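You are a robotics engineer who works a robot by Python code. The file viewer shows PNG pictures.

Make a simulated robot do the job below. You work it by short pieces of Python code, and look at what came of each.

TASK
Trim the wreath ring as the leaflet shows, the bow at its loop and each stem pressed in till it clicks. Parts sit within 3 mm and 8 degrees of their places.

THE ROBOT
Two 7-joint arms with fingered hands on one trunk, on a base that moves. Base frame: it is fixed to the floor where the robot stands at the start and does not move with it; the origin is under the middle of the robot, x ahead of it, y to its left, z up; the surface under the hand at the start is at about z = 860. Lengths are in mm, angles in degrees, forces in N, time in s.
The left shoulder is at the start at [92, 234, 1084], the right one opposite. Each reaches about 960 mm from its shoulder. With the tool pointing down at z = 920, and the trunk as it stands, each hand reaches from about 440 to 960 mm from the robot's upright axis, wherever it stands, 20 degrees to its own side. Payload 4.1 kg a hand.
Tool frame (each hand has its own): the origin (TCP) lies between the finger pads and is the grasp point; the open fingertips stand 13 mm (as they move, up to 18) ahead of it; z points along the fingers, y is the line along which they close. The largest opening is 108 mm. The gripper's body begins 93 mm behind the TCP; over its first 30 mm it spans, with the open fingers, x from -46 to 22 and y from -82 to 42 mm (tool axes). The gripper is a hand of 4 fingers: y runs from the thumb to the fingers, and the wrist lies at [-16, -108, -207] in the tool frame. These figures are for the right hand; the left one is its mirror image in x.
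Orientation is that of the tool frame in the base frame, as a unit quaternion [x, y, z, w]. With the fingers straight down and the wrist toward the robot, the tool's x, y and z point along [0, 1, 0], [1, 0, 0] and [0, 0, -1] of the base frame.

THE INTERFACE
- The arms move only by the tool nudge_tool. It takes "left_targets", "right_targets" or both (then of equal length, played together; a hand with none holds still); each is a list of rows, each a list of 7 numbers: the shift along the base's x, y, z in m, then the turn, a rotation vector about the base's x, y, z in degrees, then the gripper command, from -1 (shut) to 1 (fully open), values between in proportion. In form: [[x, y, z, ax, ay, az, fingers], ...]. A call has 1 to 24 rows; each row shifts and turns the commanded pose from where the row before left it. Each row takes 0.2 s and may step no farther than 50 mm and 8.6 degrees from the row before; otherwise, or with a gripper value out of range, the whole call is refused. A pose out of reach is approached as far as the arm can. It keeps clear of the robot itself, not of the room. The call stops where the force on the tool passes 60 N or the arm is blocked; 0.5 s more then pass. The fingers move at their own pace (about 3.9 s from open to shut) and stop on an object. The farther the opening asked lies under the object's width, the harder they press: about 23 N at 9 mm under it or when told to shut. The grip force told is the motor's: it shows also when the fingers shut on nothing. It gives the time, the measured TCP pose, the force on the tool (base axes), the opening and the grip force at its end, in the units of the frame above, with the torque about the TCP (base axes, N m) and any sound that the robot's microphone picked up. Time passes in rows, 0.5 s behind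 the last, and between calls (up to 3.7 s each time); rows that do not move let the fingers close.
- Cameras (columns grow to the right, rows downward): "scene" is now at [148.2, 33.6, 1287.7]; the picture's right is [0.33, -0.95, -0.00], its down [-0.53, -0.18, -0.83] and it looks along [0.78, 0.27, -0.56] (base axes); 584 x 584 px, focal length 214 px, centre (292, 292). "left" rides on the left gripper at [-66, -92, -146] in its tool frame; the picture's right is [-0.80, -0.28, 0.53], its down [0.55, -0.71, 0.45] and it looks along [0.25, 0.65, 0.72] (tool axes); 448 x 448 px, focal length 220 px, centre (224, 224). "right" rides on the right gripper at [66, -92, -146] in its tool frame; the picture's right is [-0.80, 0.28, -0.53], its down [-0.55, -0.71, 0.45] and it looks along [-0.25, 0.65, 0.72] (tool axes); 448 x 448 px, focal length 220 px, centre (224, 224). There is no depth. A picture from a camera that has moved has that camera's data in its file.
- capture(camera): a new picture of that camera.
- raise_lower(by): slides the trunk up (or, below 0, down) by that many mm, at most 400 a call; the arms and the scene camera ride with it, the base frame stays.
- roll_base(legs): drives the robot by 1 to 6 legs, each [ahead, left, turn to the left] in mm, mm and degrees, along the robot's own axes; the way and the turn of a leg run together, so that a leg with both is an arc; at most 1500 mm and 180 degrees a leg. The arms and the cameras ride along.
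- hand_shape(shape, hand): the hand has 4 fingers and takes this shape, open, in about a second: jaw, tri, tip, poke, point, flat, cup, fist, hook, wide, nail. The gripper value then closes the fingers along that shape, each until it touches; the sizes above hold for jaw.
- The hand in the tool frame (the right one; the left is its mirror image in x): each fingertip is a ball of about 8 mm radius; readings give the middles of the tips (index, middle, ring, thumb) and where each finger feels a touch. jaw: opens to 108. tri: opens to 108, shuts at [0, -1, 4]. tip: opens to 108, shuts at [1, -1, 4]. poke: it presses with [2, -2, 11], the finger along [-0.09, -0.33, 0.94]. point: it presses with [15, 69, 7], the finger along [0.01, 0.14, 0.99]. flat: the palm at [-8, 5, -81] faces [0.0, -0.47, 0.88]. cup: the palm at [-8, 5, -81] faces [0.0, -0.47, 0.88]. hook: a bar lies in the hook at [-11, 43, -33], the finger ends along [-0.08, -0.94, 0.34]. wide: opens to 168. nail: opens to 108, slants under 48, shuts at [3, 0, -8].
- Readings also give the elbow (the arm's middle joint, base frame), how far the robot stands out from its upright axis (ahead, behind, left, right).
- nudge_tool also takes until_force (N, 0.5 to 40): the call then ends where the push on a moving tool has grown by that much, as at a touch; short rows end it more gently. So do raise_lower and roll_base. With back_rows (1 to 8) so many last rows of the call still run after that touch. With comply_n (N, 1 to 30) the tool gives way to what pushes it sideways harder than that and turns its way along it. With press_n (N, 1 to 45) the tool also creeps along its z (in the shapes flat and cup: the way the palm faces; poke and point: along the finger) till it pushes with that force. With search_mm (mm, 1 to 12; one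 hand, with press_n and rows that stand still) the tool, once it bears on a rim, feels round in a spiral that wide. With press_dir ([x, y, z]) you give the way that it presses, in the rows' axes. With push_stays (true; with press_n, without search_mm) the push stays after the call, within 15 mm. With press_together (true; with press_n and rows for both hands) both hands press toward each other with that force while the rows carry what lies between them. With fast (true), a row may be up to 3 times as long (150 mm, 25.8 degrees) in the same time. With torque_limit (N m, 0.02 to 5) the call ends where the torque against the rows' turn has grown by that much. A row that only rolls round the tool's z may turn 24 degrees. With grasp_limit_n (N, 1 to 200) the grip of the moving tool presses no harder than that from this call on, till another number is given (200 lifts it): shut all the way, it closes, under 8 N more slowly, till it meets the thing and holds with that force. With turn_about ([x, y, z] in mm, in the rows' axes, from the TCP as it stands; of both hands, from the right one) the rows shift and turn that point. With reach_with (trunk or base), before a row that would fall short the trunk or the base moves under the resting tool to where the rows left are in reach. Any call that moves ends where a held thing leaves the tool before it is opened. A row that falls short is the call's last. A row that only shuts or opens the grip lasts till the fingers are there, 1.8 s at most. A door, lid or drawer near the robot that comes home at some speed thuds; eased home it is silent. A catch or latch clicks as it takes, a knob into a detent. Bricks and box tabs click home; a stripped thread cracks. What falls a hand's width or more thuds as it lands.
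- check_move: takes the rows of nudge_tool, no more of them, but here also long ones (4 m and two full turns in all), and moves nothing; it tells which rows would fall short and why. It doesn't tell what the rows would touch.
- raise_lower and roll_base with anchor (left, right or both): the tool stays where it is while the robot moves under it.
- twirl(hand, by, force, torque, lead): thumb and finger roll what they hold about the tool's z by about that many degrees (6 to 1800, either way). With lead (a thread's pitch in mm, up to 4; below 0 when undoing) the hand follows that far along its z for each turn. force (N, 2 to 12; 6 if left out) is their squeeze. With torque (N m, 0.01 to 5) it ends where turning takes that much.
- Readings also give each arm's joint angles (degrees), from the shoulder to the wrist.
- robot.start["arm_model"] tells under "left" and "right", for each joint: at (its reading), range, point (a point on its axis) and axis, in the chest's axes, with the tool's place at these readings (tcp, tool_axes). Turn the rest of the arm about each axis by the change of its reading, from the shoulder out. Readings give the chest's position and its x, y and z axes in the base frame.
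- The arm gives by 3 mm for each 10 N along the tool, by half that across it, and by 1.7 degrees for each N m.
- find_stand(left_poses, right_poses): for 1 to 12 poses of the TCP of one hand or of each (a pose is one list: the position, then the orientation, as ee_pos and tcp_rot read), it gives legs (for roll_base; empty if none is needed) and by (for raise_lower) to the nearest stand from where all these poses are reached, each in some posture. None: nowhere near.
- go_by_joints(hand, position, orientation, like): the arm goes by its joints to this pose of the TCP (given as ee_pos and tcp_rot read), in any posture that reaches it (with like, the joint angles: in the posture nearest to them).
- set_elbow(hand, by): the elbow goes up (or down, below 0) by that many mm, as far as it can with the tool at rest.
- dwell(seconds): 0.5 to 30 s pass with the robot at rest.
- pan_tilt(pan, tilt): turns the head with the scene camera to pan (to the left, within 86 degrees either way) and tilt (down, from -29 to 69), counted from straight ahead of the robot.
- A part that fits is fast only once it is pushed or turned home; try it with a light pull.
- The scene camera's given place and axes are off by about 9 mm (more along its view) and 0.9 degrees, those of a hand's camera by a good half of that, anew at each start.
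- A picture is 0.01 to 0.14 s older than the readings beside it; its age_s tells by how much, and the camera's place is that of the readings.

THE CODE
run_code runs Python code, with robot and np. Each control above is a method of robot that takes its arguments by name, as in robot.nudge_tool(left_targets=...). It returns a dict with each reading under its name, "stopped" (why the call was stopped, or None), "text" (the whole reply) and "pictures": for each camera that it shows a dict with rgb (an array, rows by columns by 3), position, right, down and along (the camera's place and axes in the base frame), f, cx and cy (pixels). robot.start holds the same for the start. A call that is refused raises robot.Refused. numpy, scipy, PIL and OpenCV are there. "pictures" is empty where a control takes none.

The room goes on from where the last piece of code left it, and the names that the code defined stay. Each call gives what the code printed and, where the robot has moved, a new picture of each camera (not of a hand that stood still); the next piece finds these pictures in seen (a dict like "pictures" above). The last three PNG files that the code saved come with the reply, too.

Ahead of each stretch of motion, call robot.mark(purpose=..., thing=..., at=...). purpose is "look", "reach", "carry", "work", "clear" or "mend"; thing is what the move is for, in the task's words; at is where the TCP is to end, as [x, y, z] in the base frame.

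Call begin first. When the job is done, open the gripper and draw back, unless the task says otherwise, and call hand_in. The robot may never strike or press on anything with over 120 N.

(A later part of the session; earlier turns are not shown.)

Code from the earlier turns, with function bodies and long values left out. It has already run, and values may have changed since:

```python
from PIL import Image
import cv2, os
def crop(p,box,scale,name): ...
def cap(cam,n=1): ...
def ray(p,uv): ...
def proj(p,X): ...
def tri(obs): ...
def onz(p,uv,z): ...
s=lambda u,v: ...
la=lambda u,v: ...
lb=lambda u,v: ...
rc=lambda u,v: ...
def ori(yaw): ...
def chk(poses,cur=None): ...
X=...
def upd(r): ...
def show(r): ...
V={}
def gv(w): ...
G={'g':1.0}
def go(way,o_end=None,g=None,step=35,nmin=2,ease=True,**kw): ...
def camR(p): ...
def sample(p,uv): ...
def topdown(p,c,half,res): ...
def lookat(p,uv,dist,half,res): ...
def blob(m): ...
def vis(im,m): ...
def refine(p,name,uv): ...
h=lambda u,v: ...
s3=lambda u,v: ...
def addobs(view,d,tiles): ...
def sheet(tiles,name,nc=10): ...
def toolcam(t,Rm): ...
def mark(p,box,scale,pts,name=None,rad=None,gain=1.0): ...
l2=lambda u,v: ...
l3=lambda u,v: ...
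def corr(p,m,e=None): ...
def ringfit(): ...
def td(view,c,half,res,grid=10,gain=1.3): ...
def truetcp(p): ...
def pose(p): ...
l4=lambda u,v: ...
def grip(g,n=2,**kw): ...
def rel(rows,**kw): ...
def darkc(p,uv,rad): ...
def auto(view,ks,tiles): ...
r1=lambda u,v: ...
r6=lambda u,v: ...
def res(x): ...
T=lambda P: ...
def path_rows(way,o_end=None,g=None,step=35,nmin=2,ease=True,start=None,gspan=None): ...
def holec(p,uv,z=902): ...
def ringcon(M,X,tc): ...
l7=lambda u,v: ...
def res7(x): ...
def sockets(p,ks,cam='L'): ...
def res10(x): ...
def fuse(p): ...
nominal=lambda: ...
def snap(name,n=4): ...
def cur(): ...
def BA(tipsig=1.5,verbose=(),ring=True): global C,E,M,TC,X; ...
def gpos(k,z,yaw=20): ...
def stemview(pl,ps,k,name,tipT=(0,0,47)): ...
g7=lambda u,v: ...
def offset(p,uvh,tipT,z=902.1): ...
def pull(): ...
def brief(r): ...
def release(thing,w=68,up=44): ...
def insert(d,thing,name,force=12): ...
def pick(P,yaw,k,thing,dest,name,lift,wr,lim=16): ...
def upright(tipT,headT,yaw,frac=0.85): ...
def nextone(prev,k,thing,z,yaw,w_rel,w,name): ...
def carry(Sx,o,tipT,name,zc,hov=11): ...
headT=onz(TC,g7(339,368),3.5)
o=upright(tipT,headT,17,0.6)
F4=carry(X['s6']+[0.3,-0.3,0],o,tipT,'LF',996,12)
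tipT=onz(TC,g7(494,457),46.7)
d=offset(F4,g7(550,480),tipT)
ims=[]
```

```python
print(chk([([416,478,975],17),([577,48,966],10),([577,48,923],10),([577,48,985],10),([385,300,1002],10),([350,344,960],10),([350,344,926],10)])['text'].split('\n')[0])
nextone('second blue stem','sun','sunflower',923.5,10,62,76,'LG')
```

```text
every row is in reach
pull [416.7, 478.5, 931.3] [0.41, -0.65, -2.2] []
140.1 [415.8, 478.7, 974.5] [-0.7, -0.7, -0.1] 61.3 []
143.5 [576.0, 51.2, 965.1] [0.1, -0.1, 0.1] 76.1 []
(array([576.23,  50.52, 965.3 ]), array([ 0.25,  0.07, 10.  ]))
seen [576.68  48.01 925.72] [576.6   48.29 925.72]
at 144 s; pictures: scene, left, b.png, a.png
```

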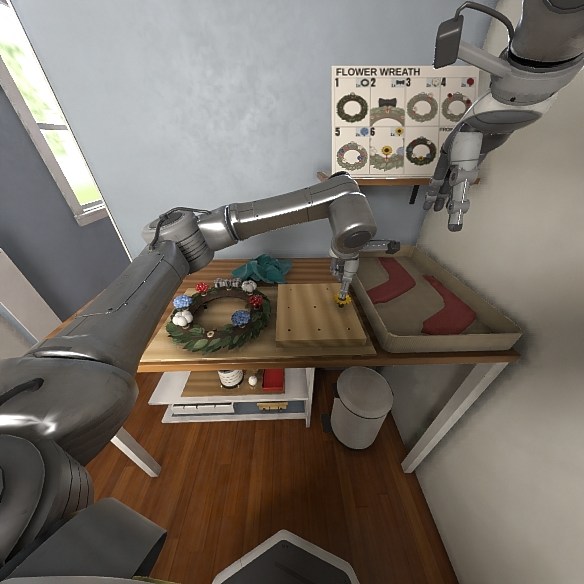

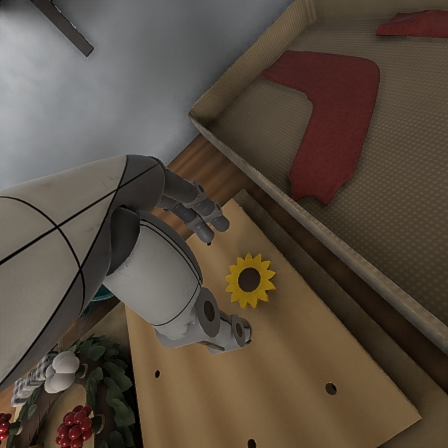

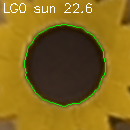

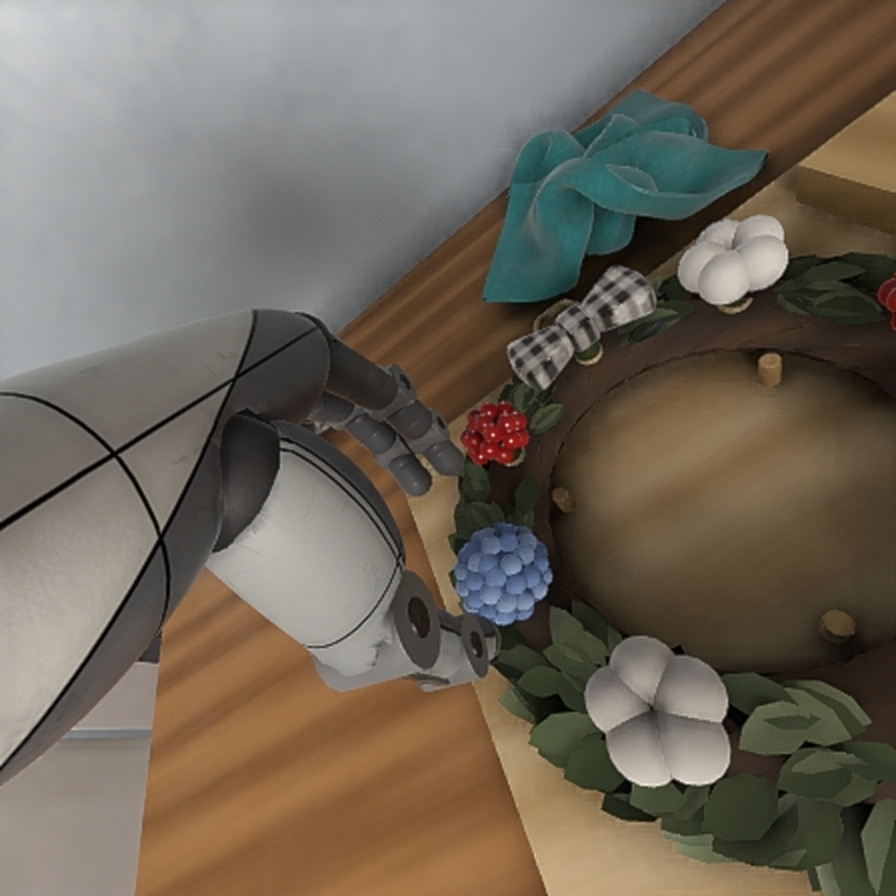

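```python
P=np.array([576.6,48.1,922.2])-ori(10).apply([0.3,-1.0,0])
r=go([P+[0,0,25],P],ori(10),step=16);brief(r)
G1=snap('LG1');print(pose(G1),P)
assert np.linalg.norm(r['left_force'])<4
r=grip(-1,2,grasp_limit_n=16);show(r)
G2=snap('LG2');print(pose(G2))
Image.fromarray(np.hstack([mark(p,(180,220,290,330),7,[proj(corr(p,M['L']),X['sun'])],gain=1.2) for p in (G1,G2)])).save('a.png')
```

```text
145.4 [576.7, 48.4, 922.9] [0.1, 0.0, -1.0] 76.1 []
(array([575.65,  48.22, 922.71]), array([-0.14,  0.11, 10.  ])) [577.64  47.98 922.2 ]
time: 147.9
left_ee_pos: [576.4, 48.2, 922.7]
left_tcp_rot: [0.644, 0.765, -0.001, 0.001]
left_force: [-1.4, -0.1, 0.3]
left_mean force: [-0.28, 0.01, 0.12]
left_moment: [0.01, 0.04, 0.01]
left_grip_width: 39.0
left_grip_force: 16.5
left_fingertips: [[-11.0, 26.7, 4.1], [8.9, 24.2, 4.2], [27.0, -7.2, -67.4], [2.9, -30.3, 2.8]]
left_touch: [[-7.7, 22.6, 0.4], [8.0, 21.1, 0.7], -, [1.4, -24.9, 1.7]]
left_joint angles: [85.5, 42.9, -63.0, 93.5, -122.0, 90.3, -104.9]
left joints allow a turn about the tool's z of: [50.0, -360.0]
(array([575.34,  48.04, 922.54]), array([-0.14,  0.17,  9.94]))
at 148 s; pictures: scene, left, a.png
```

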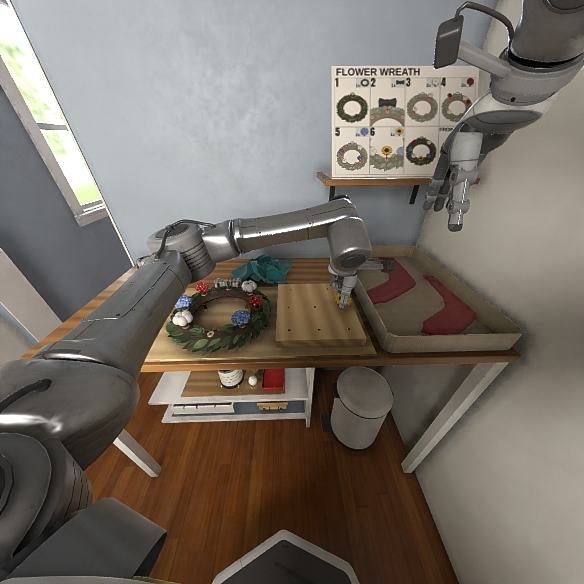

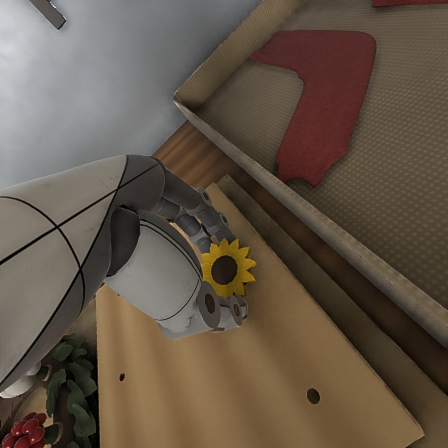

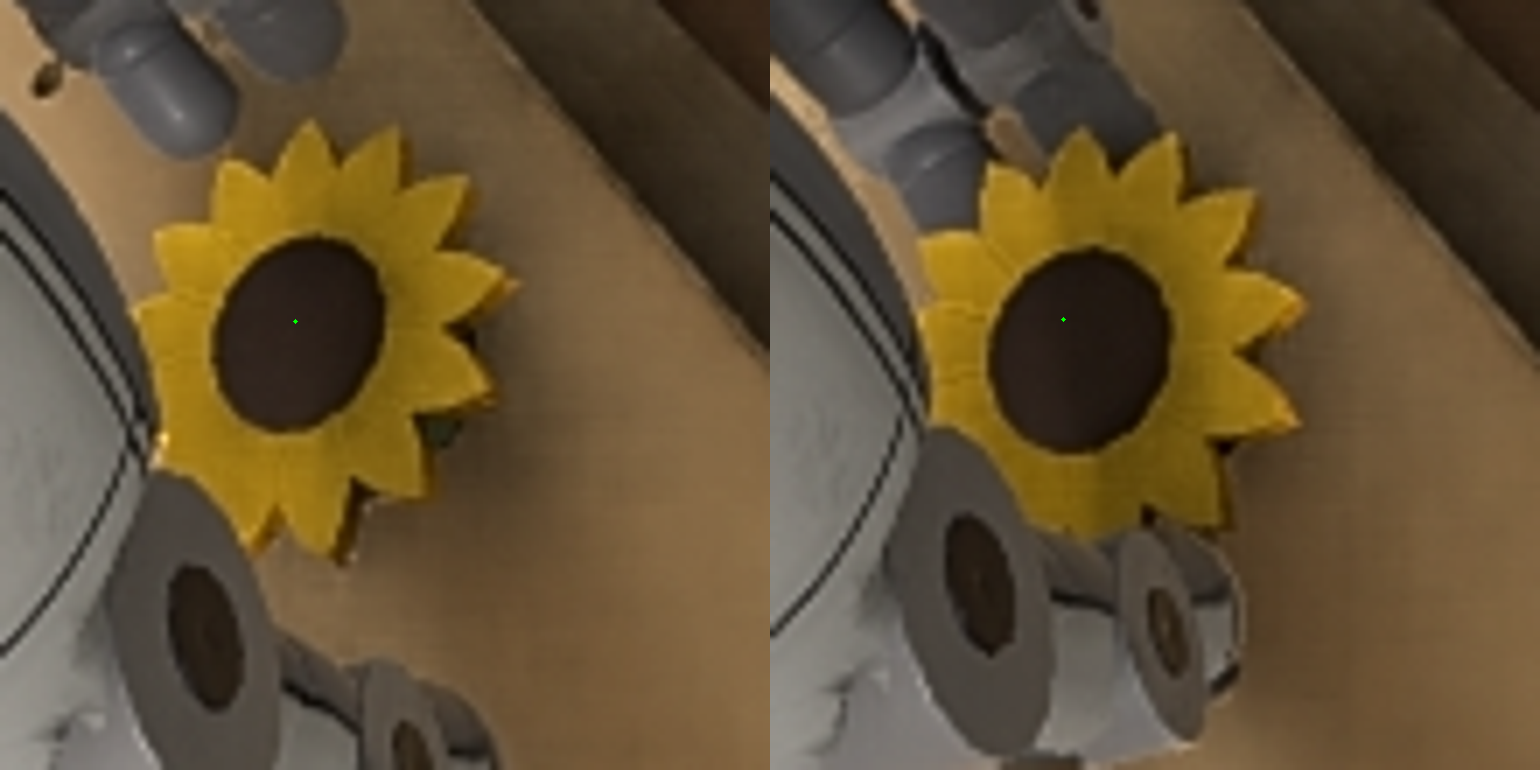

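```python
robot.mark(purpose='mend',thing='sunflower',at=[577.3,48.3,925.8])
g=gv(58)
r=upd(robot.nudge_tool(left_targets=[[0,0,0,0,0,0,g],[0.0010,0.0002,0.0031,0,0,0,g],[0,0,0,0,0,0,-1],[0,0,0,0,0,0,-1]],grasp_limit_n=16));G['g']=-1;show(r)
G2b=snap('LG2b');print(pose(G2b))
Image.fromarray(np.hstack([mark(p,(180,220,290,330),7,[proj(corr(p,M['L']),X['sun'])],gain=1.2) for p in (G2,G2b)])).save('a.png')
```

```text
time: 151.0
left_ee_pos: [576.9, 48.5, 926.9]
left_tcp_rot: [0.643, 0.766, -0.001, 0.001]
left_force: [-0.3, -1.0, 1.0]
left_mean force: [-0.14, 0.26, 1.18]
left_moment: [-0.05, 0.03, -0.04]
left_grip_width: 40.2
left_grip_force: 16.3
left_fingertips: [[-9.1, 27.8, 4.2], [9.1, 27.1, 3.8], [26.4, -7.2, -68.4], [1.7, -30.5, 3.5]]
left_touch: [[-10.5, 22.1, 5.4], [6.3, 21.9, 4.4], -, [2.1, -24.7, 5.2]]
left_joint angles: [85.9, 43.0, -62.8, 93.2, -121.7, 90.4, -105.2]
left joints allow a turn about the tool's z of: [50.0, -140.0]
(array([576.4 ,  48.08, 927.12]), array([-0.17,  0.08,  9.95]))
at 151 s; pictures: scene, left, a.png
```

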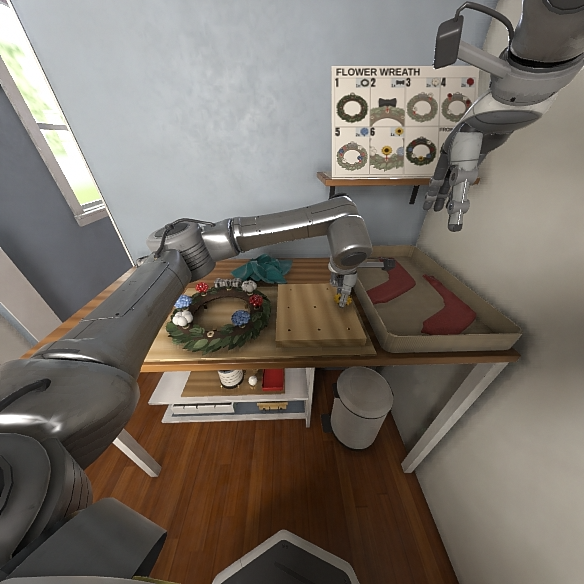

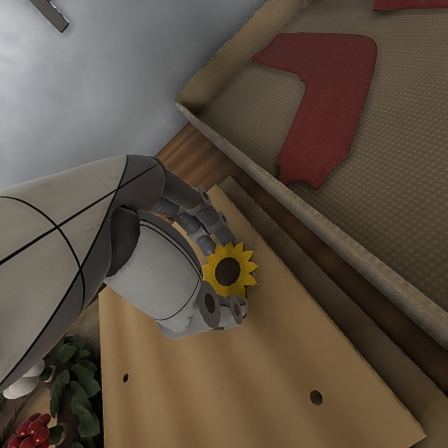

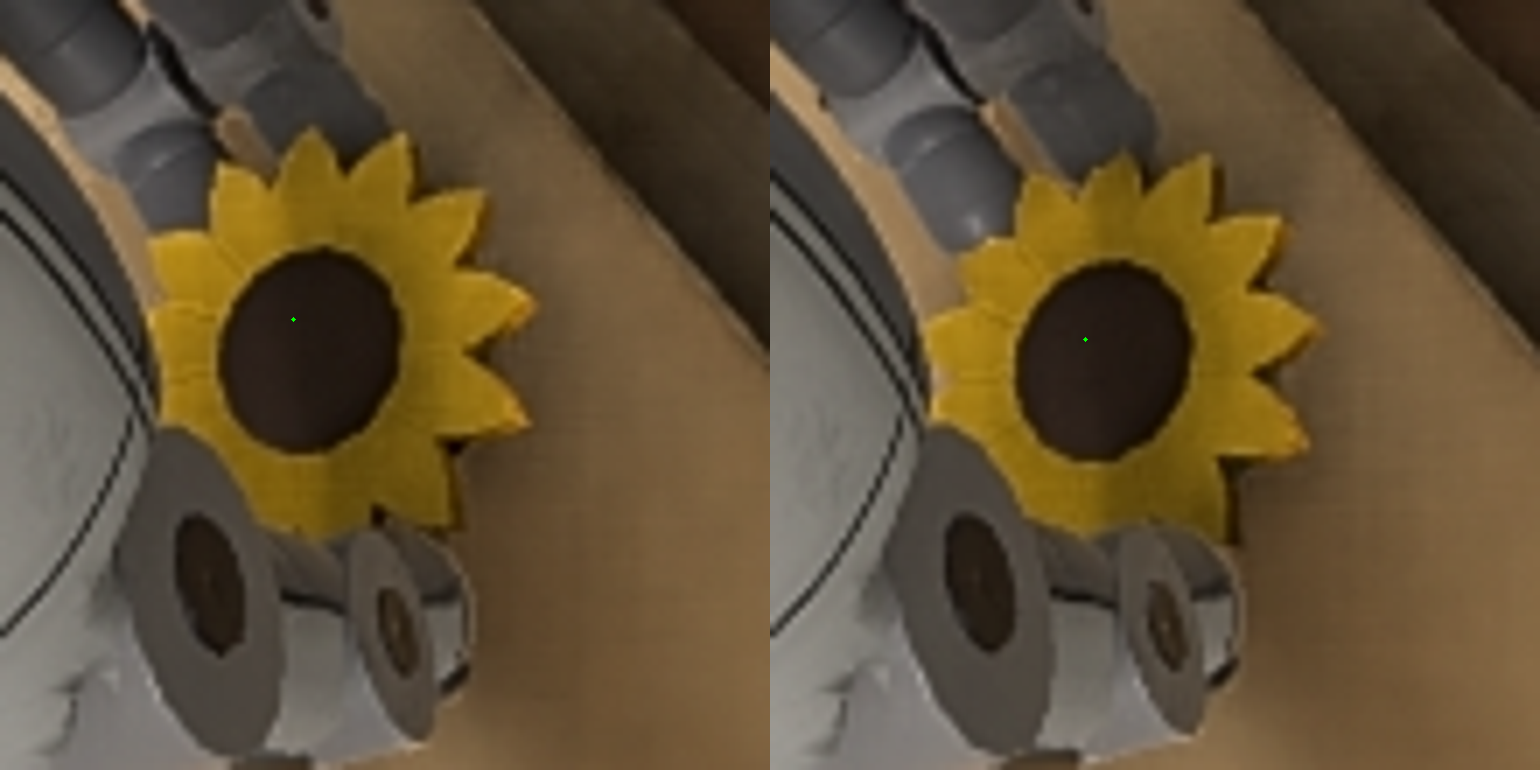

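```python
robot.mark(purpose='carry',thing='sunflower',at=[351,344,932])
r=rel([[0,0,d] for d in (4,8,12,14,12)]);brief(r)
G3=snap('LG3');Sp,_=cap('scene',3);print(pose(G3))
stemview(G3,Sp,[*X['sun'][:2],896.3],'b.png',(0,0,49.8))
```

```text
152.5 [576.4, 48.4, 976.2] [0.7, -0.6, 0.0] 40.0 ['left_touch: [[-8.2, 22.2, 4.4], [7.9, 22.7, 3.9], -, [2.4, -24.4, 5.9]]']
(array([576.15,  48.58, 976.35]), array([-0.13, -0.  ,  9.95]))
at 153 s; pictures: scene, left, b.png
```

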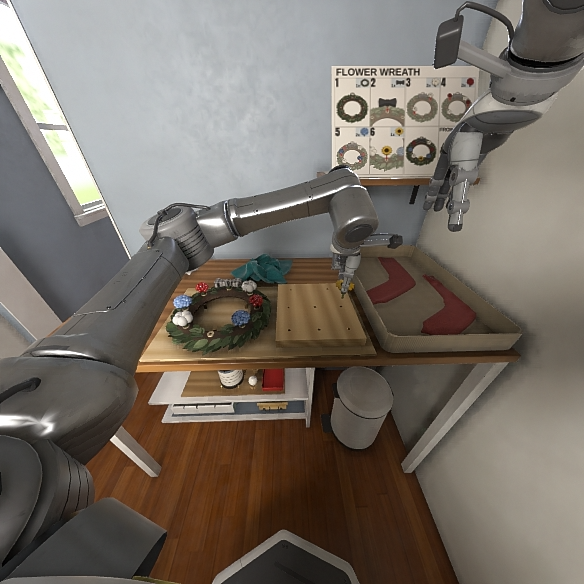

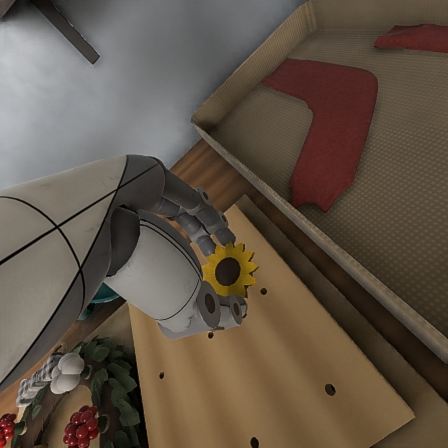

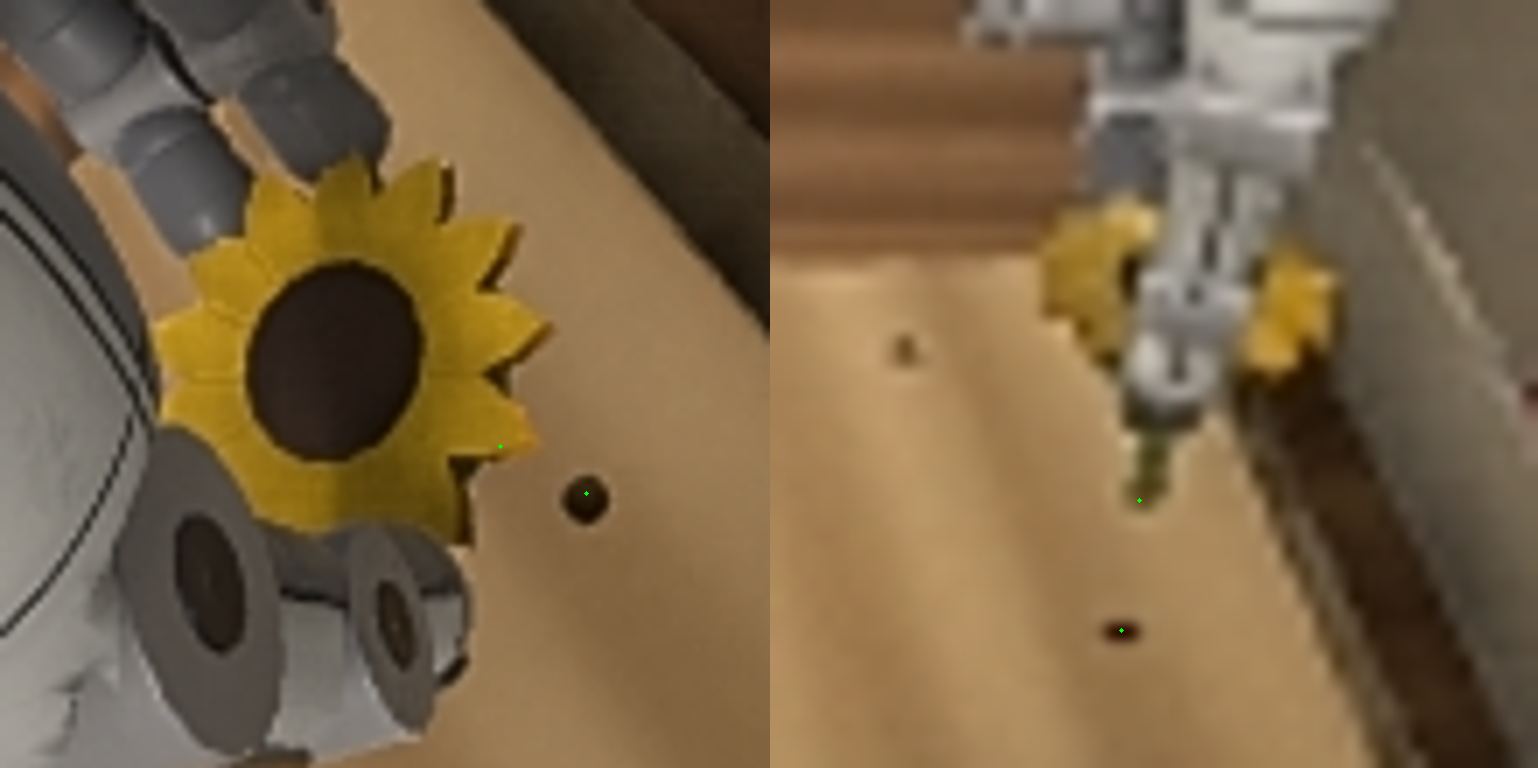

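```python
tipT=np.array([-0.3,0.6,49.6]);headT=onz(TC,g7(335,361),1.6);print(headT,(proj(TC,tipT)-[180,220])*7)
o=upright(tipT,headT,10,0.8)
Sx=X['s4']+[-1.3,-0.3,0];tg=Sx+[0,0,17]-o.apply(tipT)
t,_=cur();u=(tg-t)*[1,1,0];u/=np.linalg.norm(u)
def at(s,z): w=tg-u*s;w[2]=z;return w
r=go([at(230,1004),at(50,1004),at(14,992),at(1,tg[2]+8),tg],o,step=42);brief(r)
G4=snap('LG4');Sp,_=cap('scene',3);print(pose(G4),tg)
stemview(G4,Sp,Sx,'a.png',tipT)
```

```text
[-1.25 -3.51  1.6 ] [499.13 440.55]
tilt [-1.96  4.62  0.  ]
156.4 [354.2, 344.0, 968.4] [0.0, 0.0, 0.5] 39.8 ['left_touch: [[-9.1, 21.6, 4.7], [7.3, 22.7, 3.6], -, [1.5, -24.6, 5.7]]']
(array([353.44, 343.82, 968.72]), array([-0.86,  3.74,  9.74])) [353.37 344.8  968.63]
at 156 s; pictures: scene, left, a.png
```

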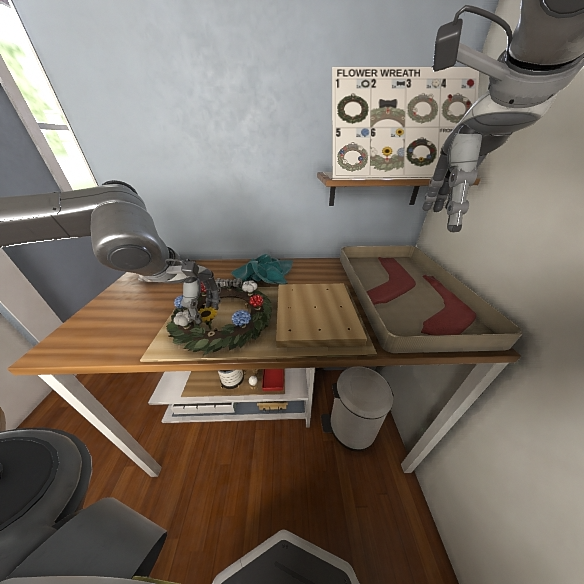

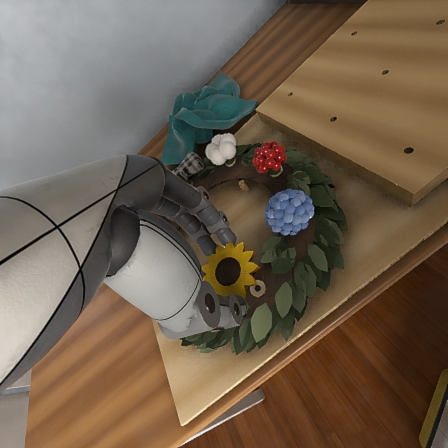

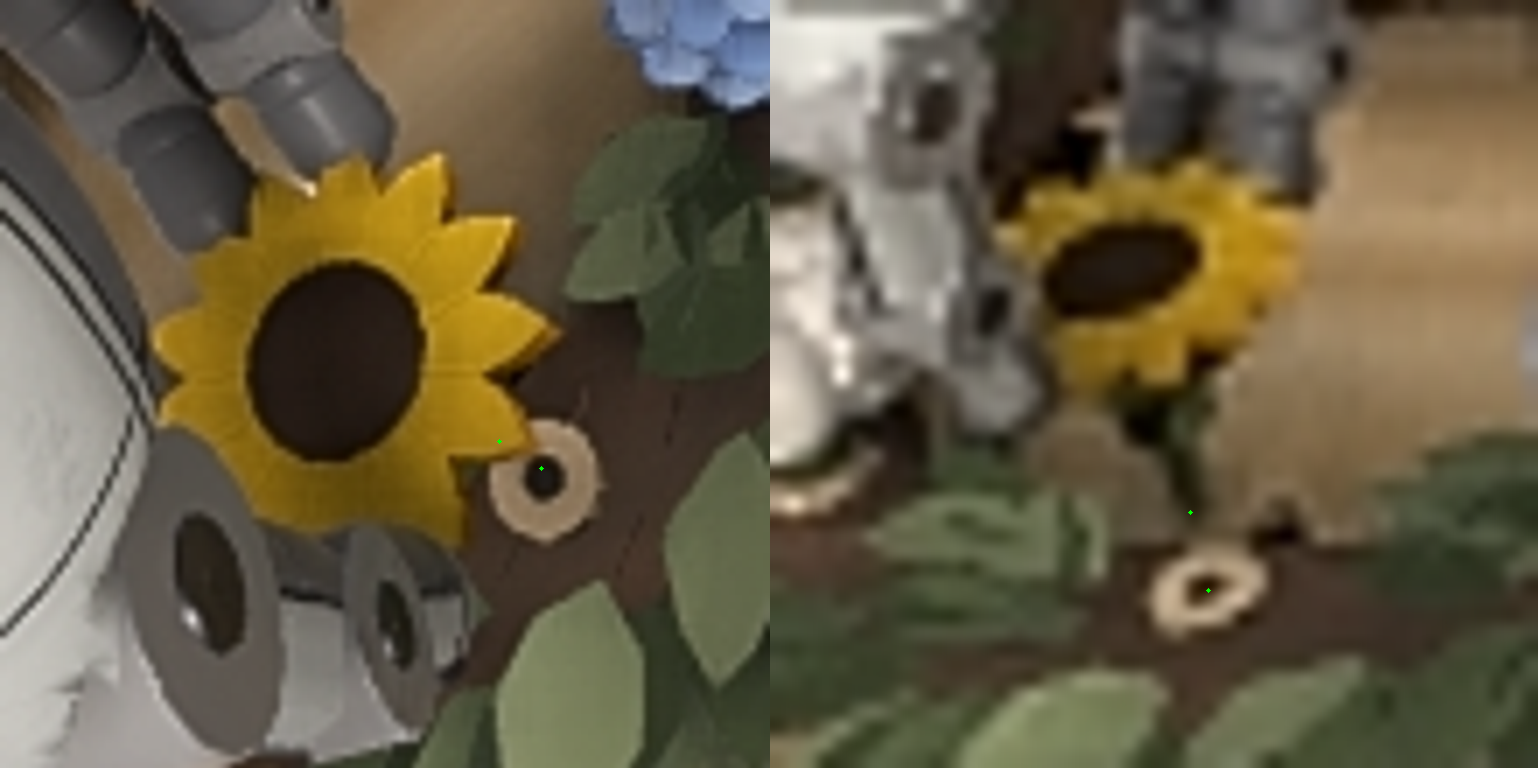

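```python
tipT=onz(TC,g7(500,439),49.4)
d=offset(G4,g7(542,478),tipT);print(d)
r=insert(d,'sunflower','LG5')
```

```text
[ -1.82   1.35 -17.3 ]
157.3 [353.4, 345.8, 953.9] [0.2, 0.6, 0.0] 39.8 ['left_touch: [[-10.2, 21.7, 5.0], [6.8, 22.1, 3.7], -, [2.5, -24.8, 5.3]]']
160.4 [353.7, 345.1, 933.7] [-0.7, -0.5, 3.4] 38.4 ['left_touch: [[-8.9, 22.4, 5.2], [7.6, 22.4, 5.3], -, [1.5, -25.7, 6.3]]', 'the left tool went since the first touch: [0.3, -0.2, -0.8]', 'heard: snap', 'stopped in row 3 (left hand): it sank and bears again, or is held from two sides; the commanded pose is now the measured one']
(array([353.65, 346.24, 953.84]), array([-0.82,  3.71,  9.78])) (array([353.58, 345.17, 933.28]), array([-0.97,  3.45, 10.14]))
at 160 s; pictures: scene, left, a.png
```

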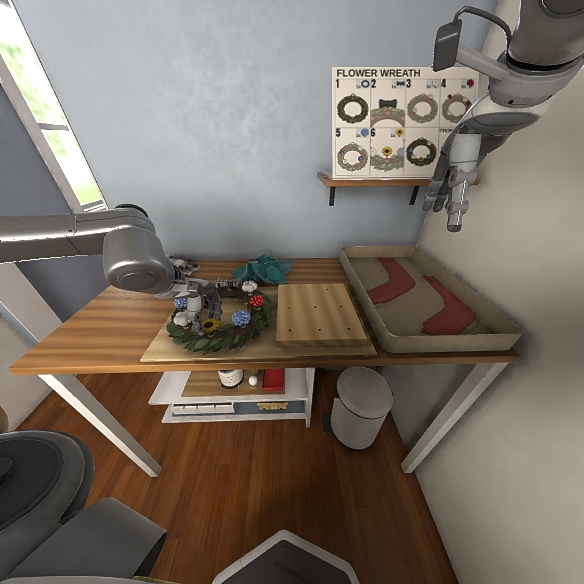

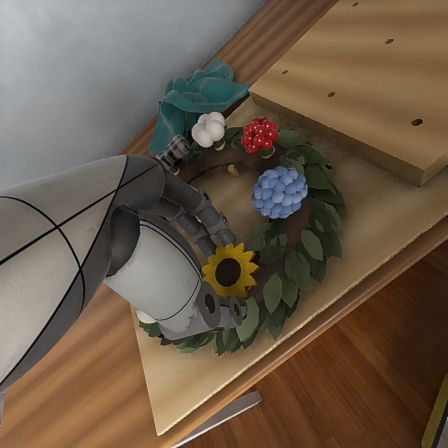

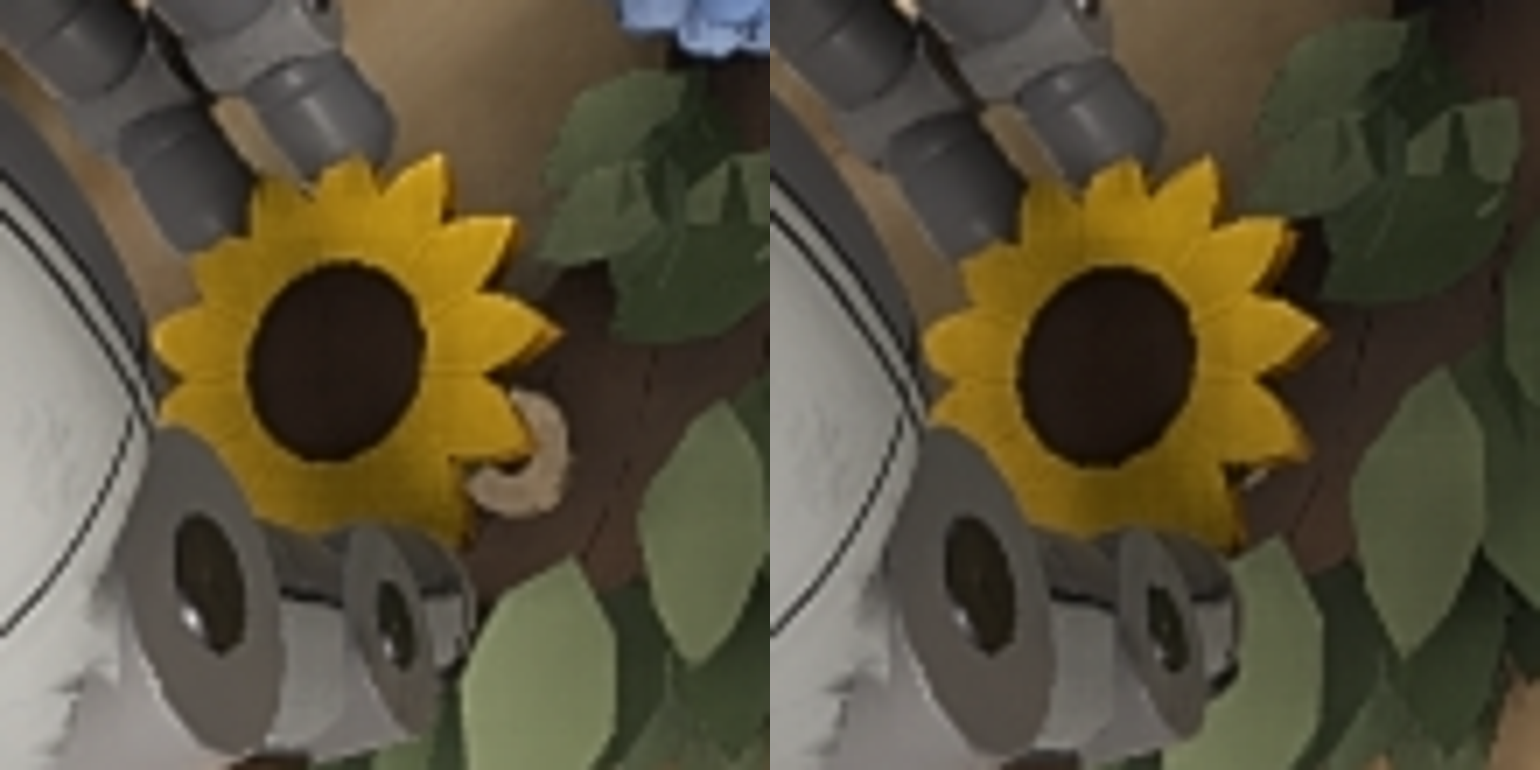

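```python
print(chk([([353,345,980],10),([375,490,1075],10)])['text'].split('\n')[0])
r=pull()
assert r['left_mean force'][2]<-0.6
release('sunflower',72)
H0=snap('LH0')
robot.mark(purpose='clear',thing='wreath',at=[375,490,1075])
r=go([[357,370,1015],[375,490,1075]],ori(10),1.0,step=45);show(r)
H1=snap('LH1',8);SH,_=cap('scene',3)
crop(H1,(180,120,448,388),4,'a.png');crop(SH,(135,250,385,370),6,'b.png')
```

```text
every row is in reach
pull [352.4, 345.5, 933.7] [-0.73, 0.08, -1.35] []
164.5 [353.3, 344.9, 977.3] [-0.2, 0.0, 0.1] 73.0 []
time: 166.1
left_ee_pos: [376.1, 490.2, 1074.1]
left_tcp_rot: [0.644, 0.765, -0.002, -0.002]
left_force: [-0.9, 0.5, -0.2]
left_moment: [-0.03, 0.02, 0.03]
left_grip_width: 105.5
left_grip_force: 0.0
left_fingertips: [[-9.4, 61.1, 4.3], [9.1, 62.2, 3.9], [27.3, -8.0, -59.4], [7.7, -62.6, 2.6]]
left_joint angles: [62.3, 121.5, -50.4, 107.1, -75.0, 63.0, -159.3]
left joints allow a turn about the tool's z of: [10.0, -60.0]
at 166 s; pictures: scene, left, a.png, b.png
```

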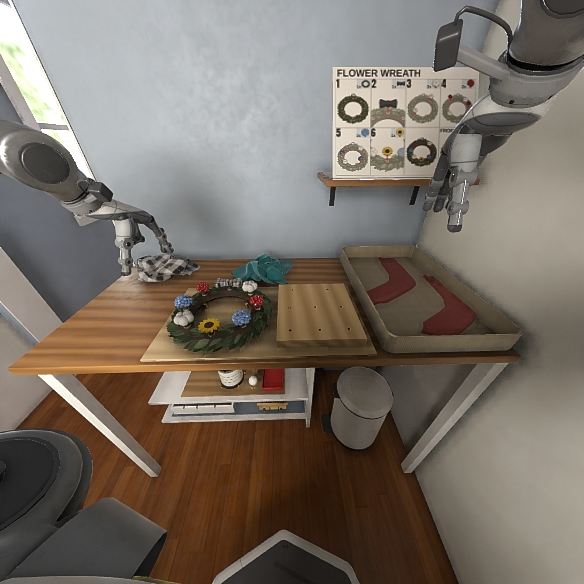

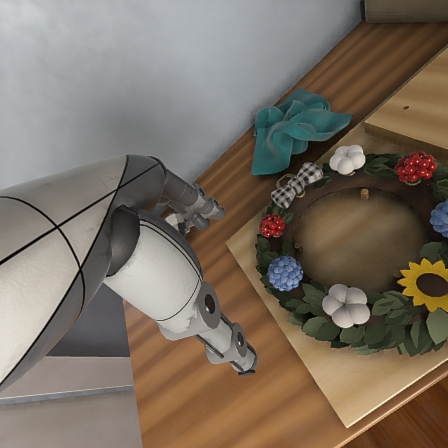

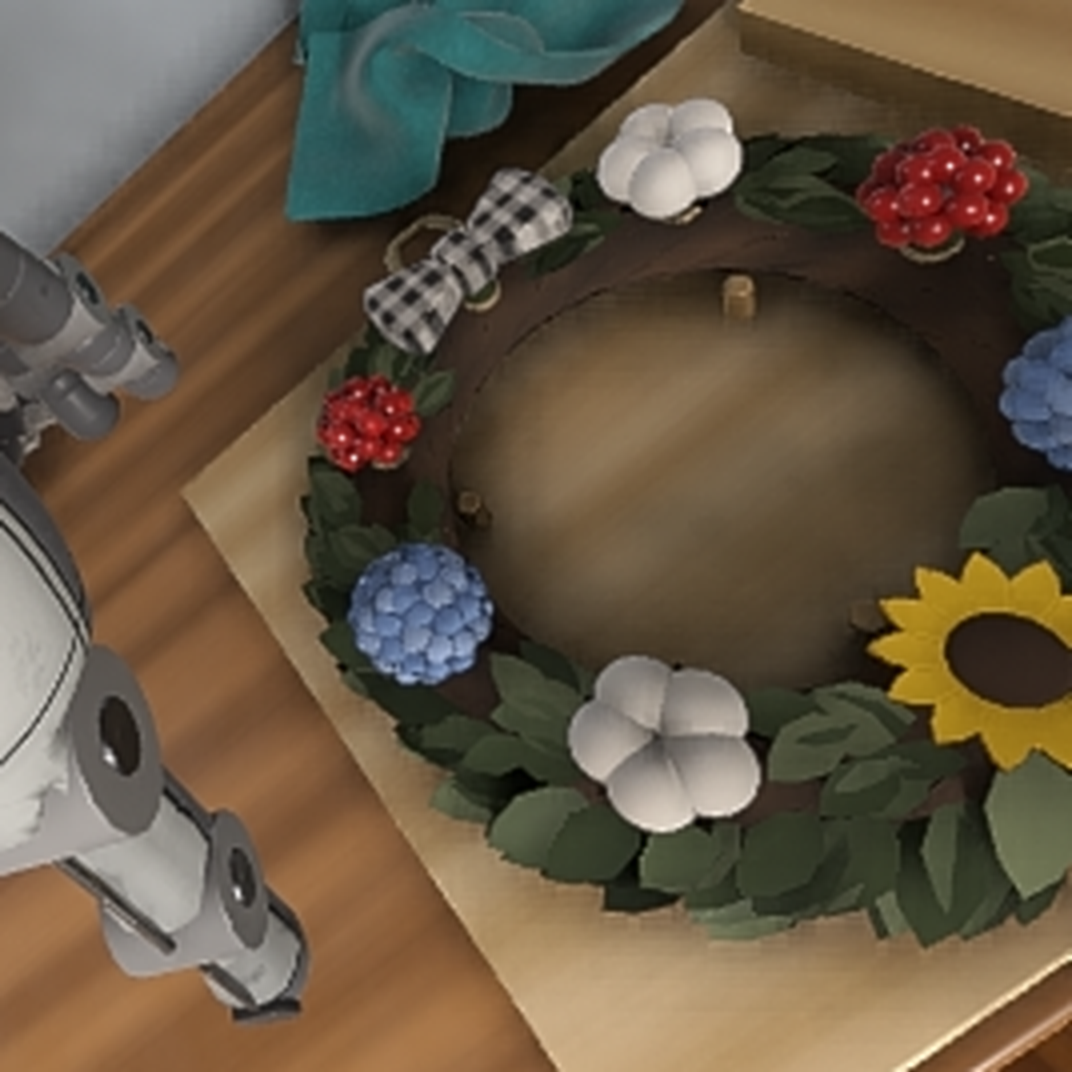

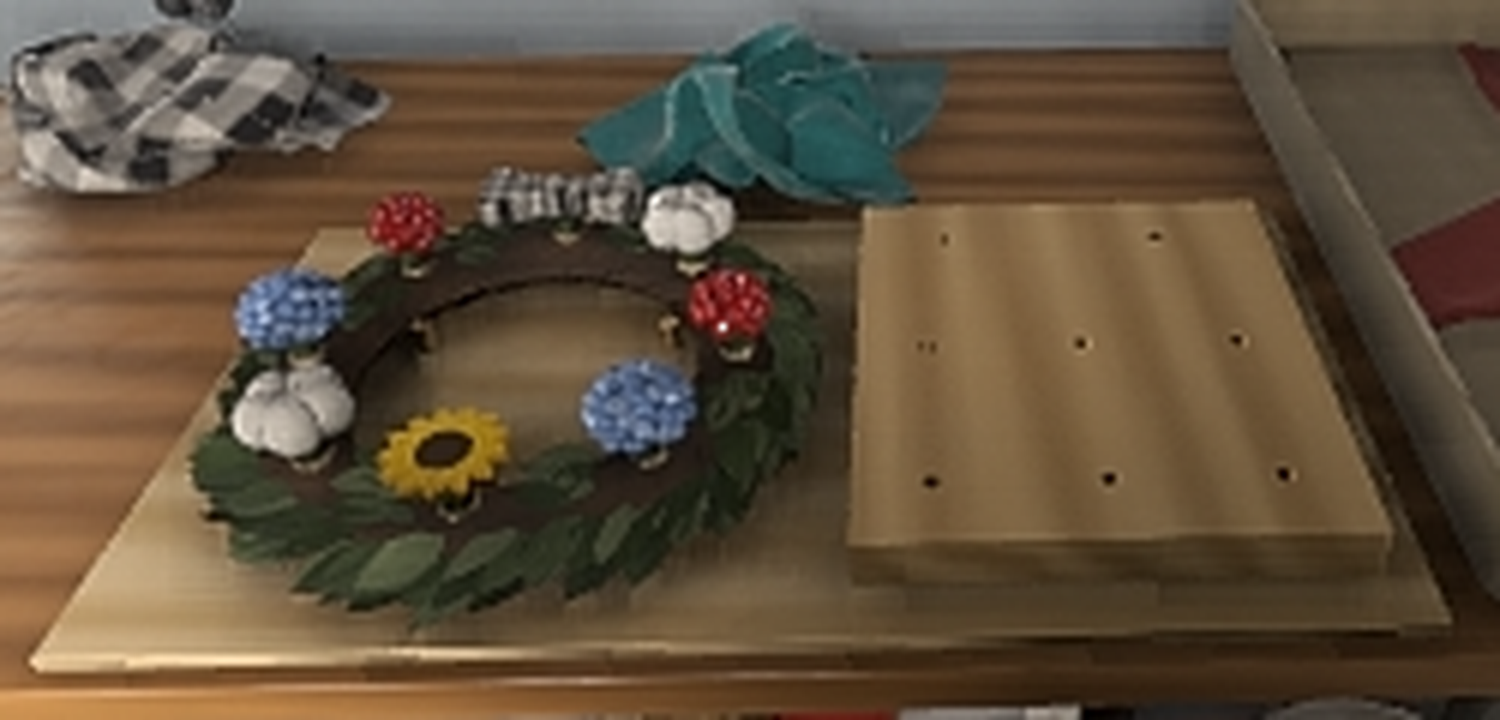

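```python
V['SH']=SH
place={'wA':('s1',['LH0','LH1']),'rA':('s2',['LH0','LH1','SH']),'bA':('s3',['LH0','SH']),'sun':('s4',['LH0','SH']),'wB':('s5',['LH1','SH']),'bB':('s6',['LH1','SH']),'rB':('s7',['LH1','SH'])}
tiles=[];pos={}
for k,(sk,vs) in place.items():
    Pe=X[sk]+[0,0,X[k][2]-896.3];ob=[]
    for v in vs:
        c=corr(V[v],M[v[0]]);uv,dia,t=refine(c,k,proj(c,Pe));ob.append((c,uv));tiles.append(t)
    pos[sk]=onz(ob[0][0],ob[0][1],Pe[2])
    print(k,sk,'triangulated - expected',tri(ob)[0]-Pe,'| at seat height',[(onz(c,uv,Pe[2])-Pe)[:2] for c,uv in ob])
sheet(tiles,'c.png',8)
A=np.array([X[k][:2] for k in pos])@[1,1j];B=np.array([pos[k][:2] for k in pos])@[1,1j]
w=np.sum((B-B.mean())*np.conj(A-A.mean()));w/=abs(w);print('ring turn',np.degrees(np.angle(w)),'shift',B.mean()-A.mean(),'rest',np.abs(B-B.mean()-w*(A-A.mean())))
c=corr(H1,M['L']);im=td(c,[449.8,380.7,926],150,0.3,50,1.2);n=im.shape[0]
raw,_=topdown(c,[449.8,380.7,926],150,0.3);raw=np.clip(raw*1.2,0,255).astype(np.uint8)
rot=cv2.warpAffine(raw,cv2.getRotationMatrix2D((n/2,n/2),-20.7-np.degrees(np.angle(w)),1),(n,n))
cv2.line(rot,(n//2,0),(n//2,n),(0,255,0),1);cv2.line(rot,(250,n//2-350),(750,n//2-350),(0,255,0),1);cv2.circle(rot,(n//2,n//2),350,(0,255,0),1)
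Image.fromarray(rot).save('a.png')
# the bow's turn against its start, by matching its top pattern
ref,_=topdown(C['L3'],[656,106.3,925],45,0.25);ref=ref.mean(2).astype(np.float32)
yy,xx=np.mgrid[:ref.shape[0],:ref.shape[1]]-ref.shape[0]//2;a=np.radians(19.4)
m=(np.abs(xx*np.sin(a)+yy*np.cos(a))<32)&(np.abs(xx*np.cos(a)-yy*np.sin(a))<140)
for v in ('LH1','LGr','LEr'):
    im,_=topdown(corr(V[v],M['L']),X['s0']+[0,0,28.7],55,0.25);im=im.mean(2).astype(np.float32);n=im.shape[0];best=[]
    for ang in np.arange(-10,10.1,0.25):
        q=cv2.warpAffine(im,cv2.getRotationMatrix2D((n/2,n/2),-ang,1),(n,n))
        best.append((np.nanmax(cv2.matchTemplate(q,ref,cv2.TM_CCOEFF_NORMED,mask=m.astype(np.float32))),ang))
    print(v,'bow angle',19.4+max(best)[1],'match',round(float(max(best)[0]),2))
```

```text
wA s1 triangulated - expected [-1.45 -1.52  0.06] | at seat height [array([-0.56, -1.66]), array([-2.06, -1.17])]
rA s2 triangulated - expected [-3.36 -0.98  0.72] | at seat height [array([-2.38, -1.63]), array([-3.43, -0.62]), array([-2.06, -0.08])]
bA s3 triangulated - expected [-2.05 -1.11  0.11] | at seat height [array([-2.38, -0.95]), array([-1.5 , -1.08])]
sun s4 triangulated - expected [-1.93 -0.79  1.65] | at seat height [array([-1.54,  0.  ]), array([-0.39,  0.52])]
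wB s5 triangulated - expected [-1.22  0.08  1.91] | at seat height [array([-1.3 ,  0.41]), array([0.82, 2.  ])]
bB s6 triangulated - expected [-0.3  -0.45  0.39] | at seat height [array([-1.  ,  0.06]), array([ 1.05, -0.18])]
rB s7 triangulated - expected [-2.06 -2.41  3.34] | at seat height [array([-1.34, -1.24]), array([3.75, 1.87])]
ring turn -0.41456420620273476 shift (-1.4987815079551297-0.7176737924471581j) rest [1.22 0.59 0.5  0.22 0.55 0.66 0.58]
LH1 bow angle 19.4 match 0.95
LGr bow angle 19.4 match 0.94
LEr bow angle 19.4 match 0.96
at 166 s; pictures: c.png, a.png
```

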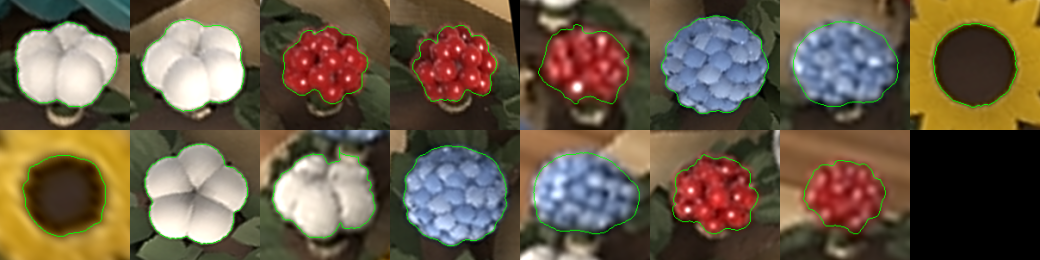

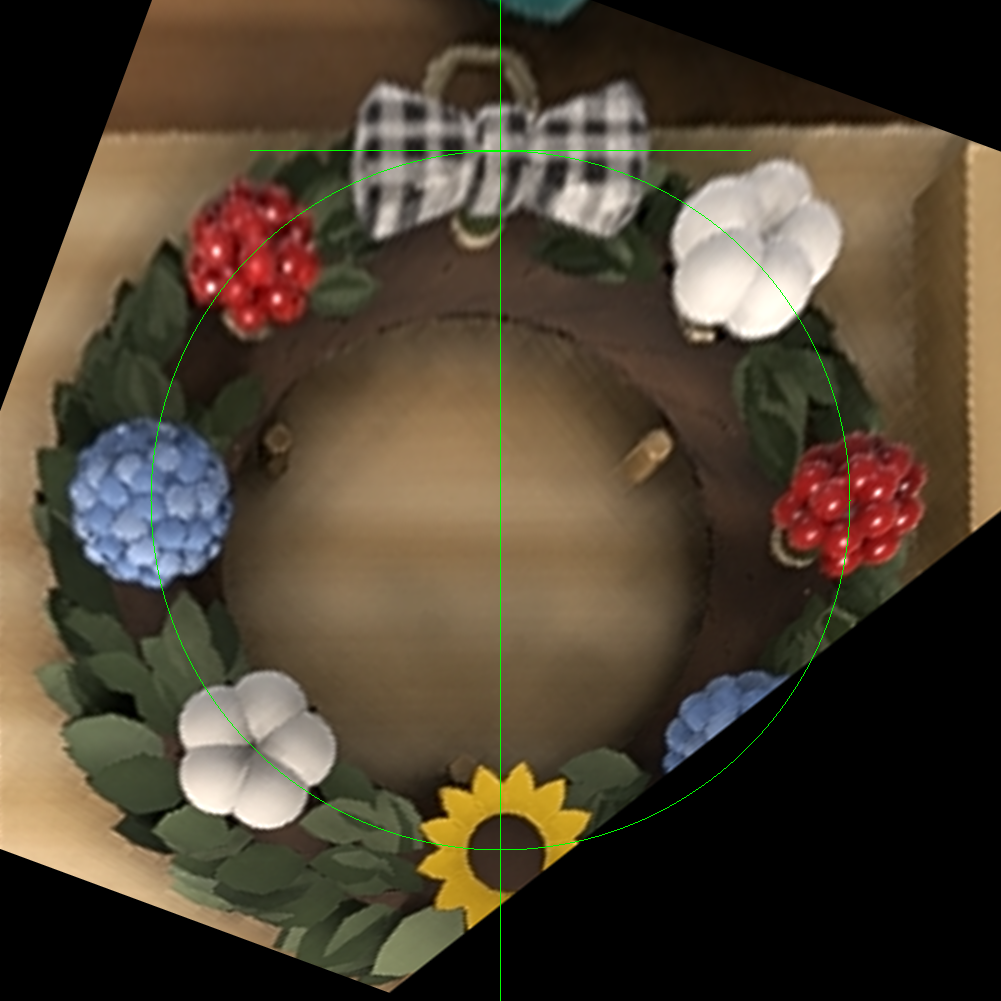

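```python
Pe=X['s7']+[0,0,X['rB'][2]-896.3];ob=[];ims=[]
for v in ('LEr','LF4','LGr','LH1','LF3','LF0'):
    c=corr(V[v],M['L']);uv,dia,t=refine(c,'rB',proj(c,Pe))
    if v!='LF0': ob.append((c,uv))
    im,_=lookat(c,proj(c,Pe-[0,0,10]),np.linalg.norm(Pe-c['position']),34,0.17);ims.append(np.clip(im*1.6,0,255).astype(np.uint8))
Xr,e=tri(ob);print(Xr-Pe,e)
Image.fromarray(np.vstack([np.hstack(ims[:3]),np.hstack(ims[3:])])).save('a.png')
```

```text
[-0.62 -2.03  0.47] [0.7, 0.7, 0.7, 1.2, 0.6]
at 166 s; pictures: a.png
```

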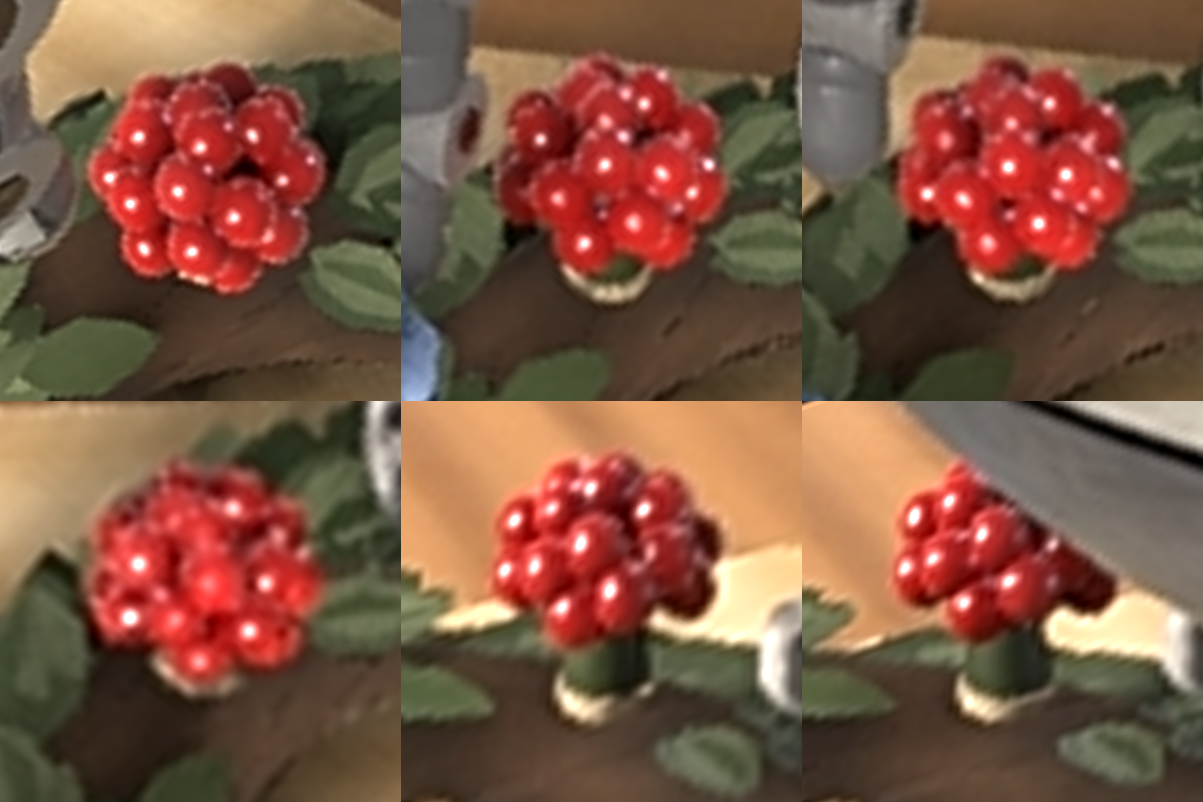

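Request:
hand_in()

```text
Handed in.
```

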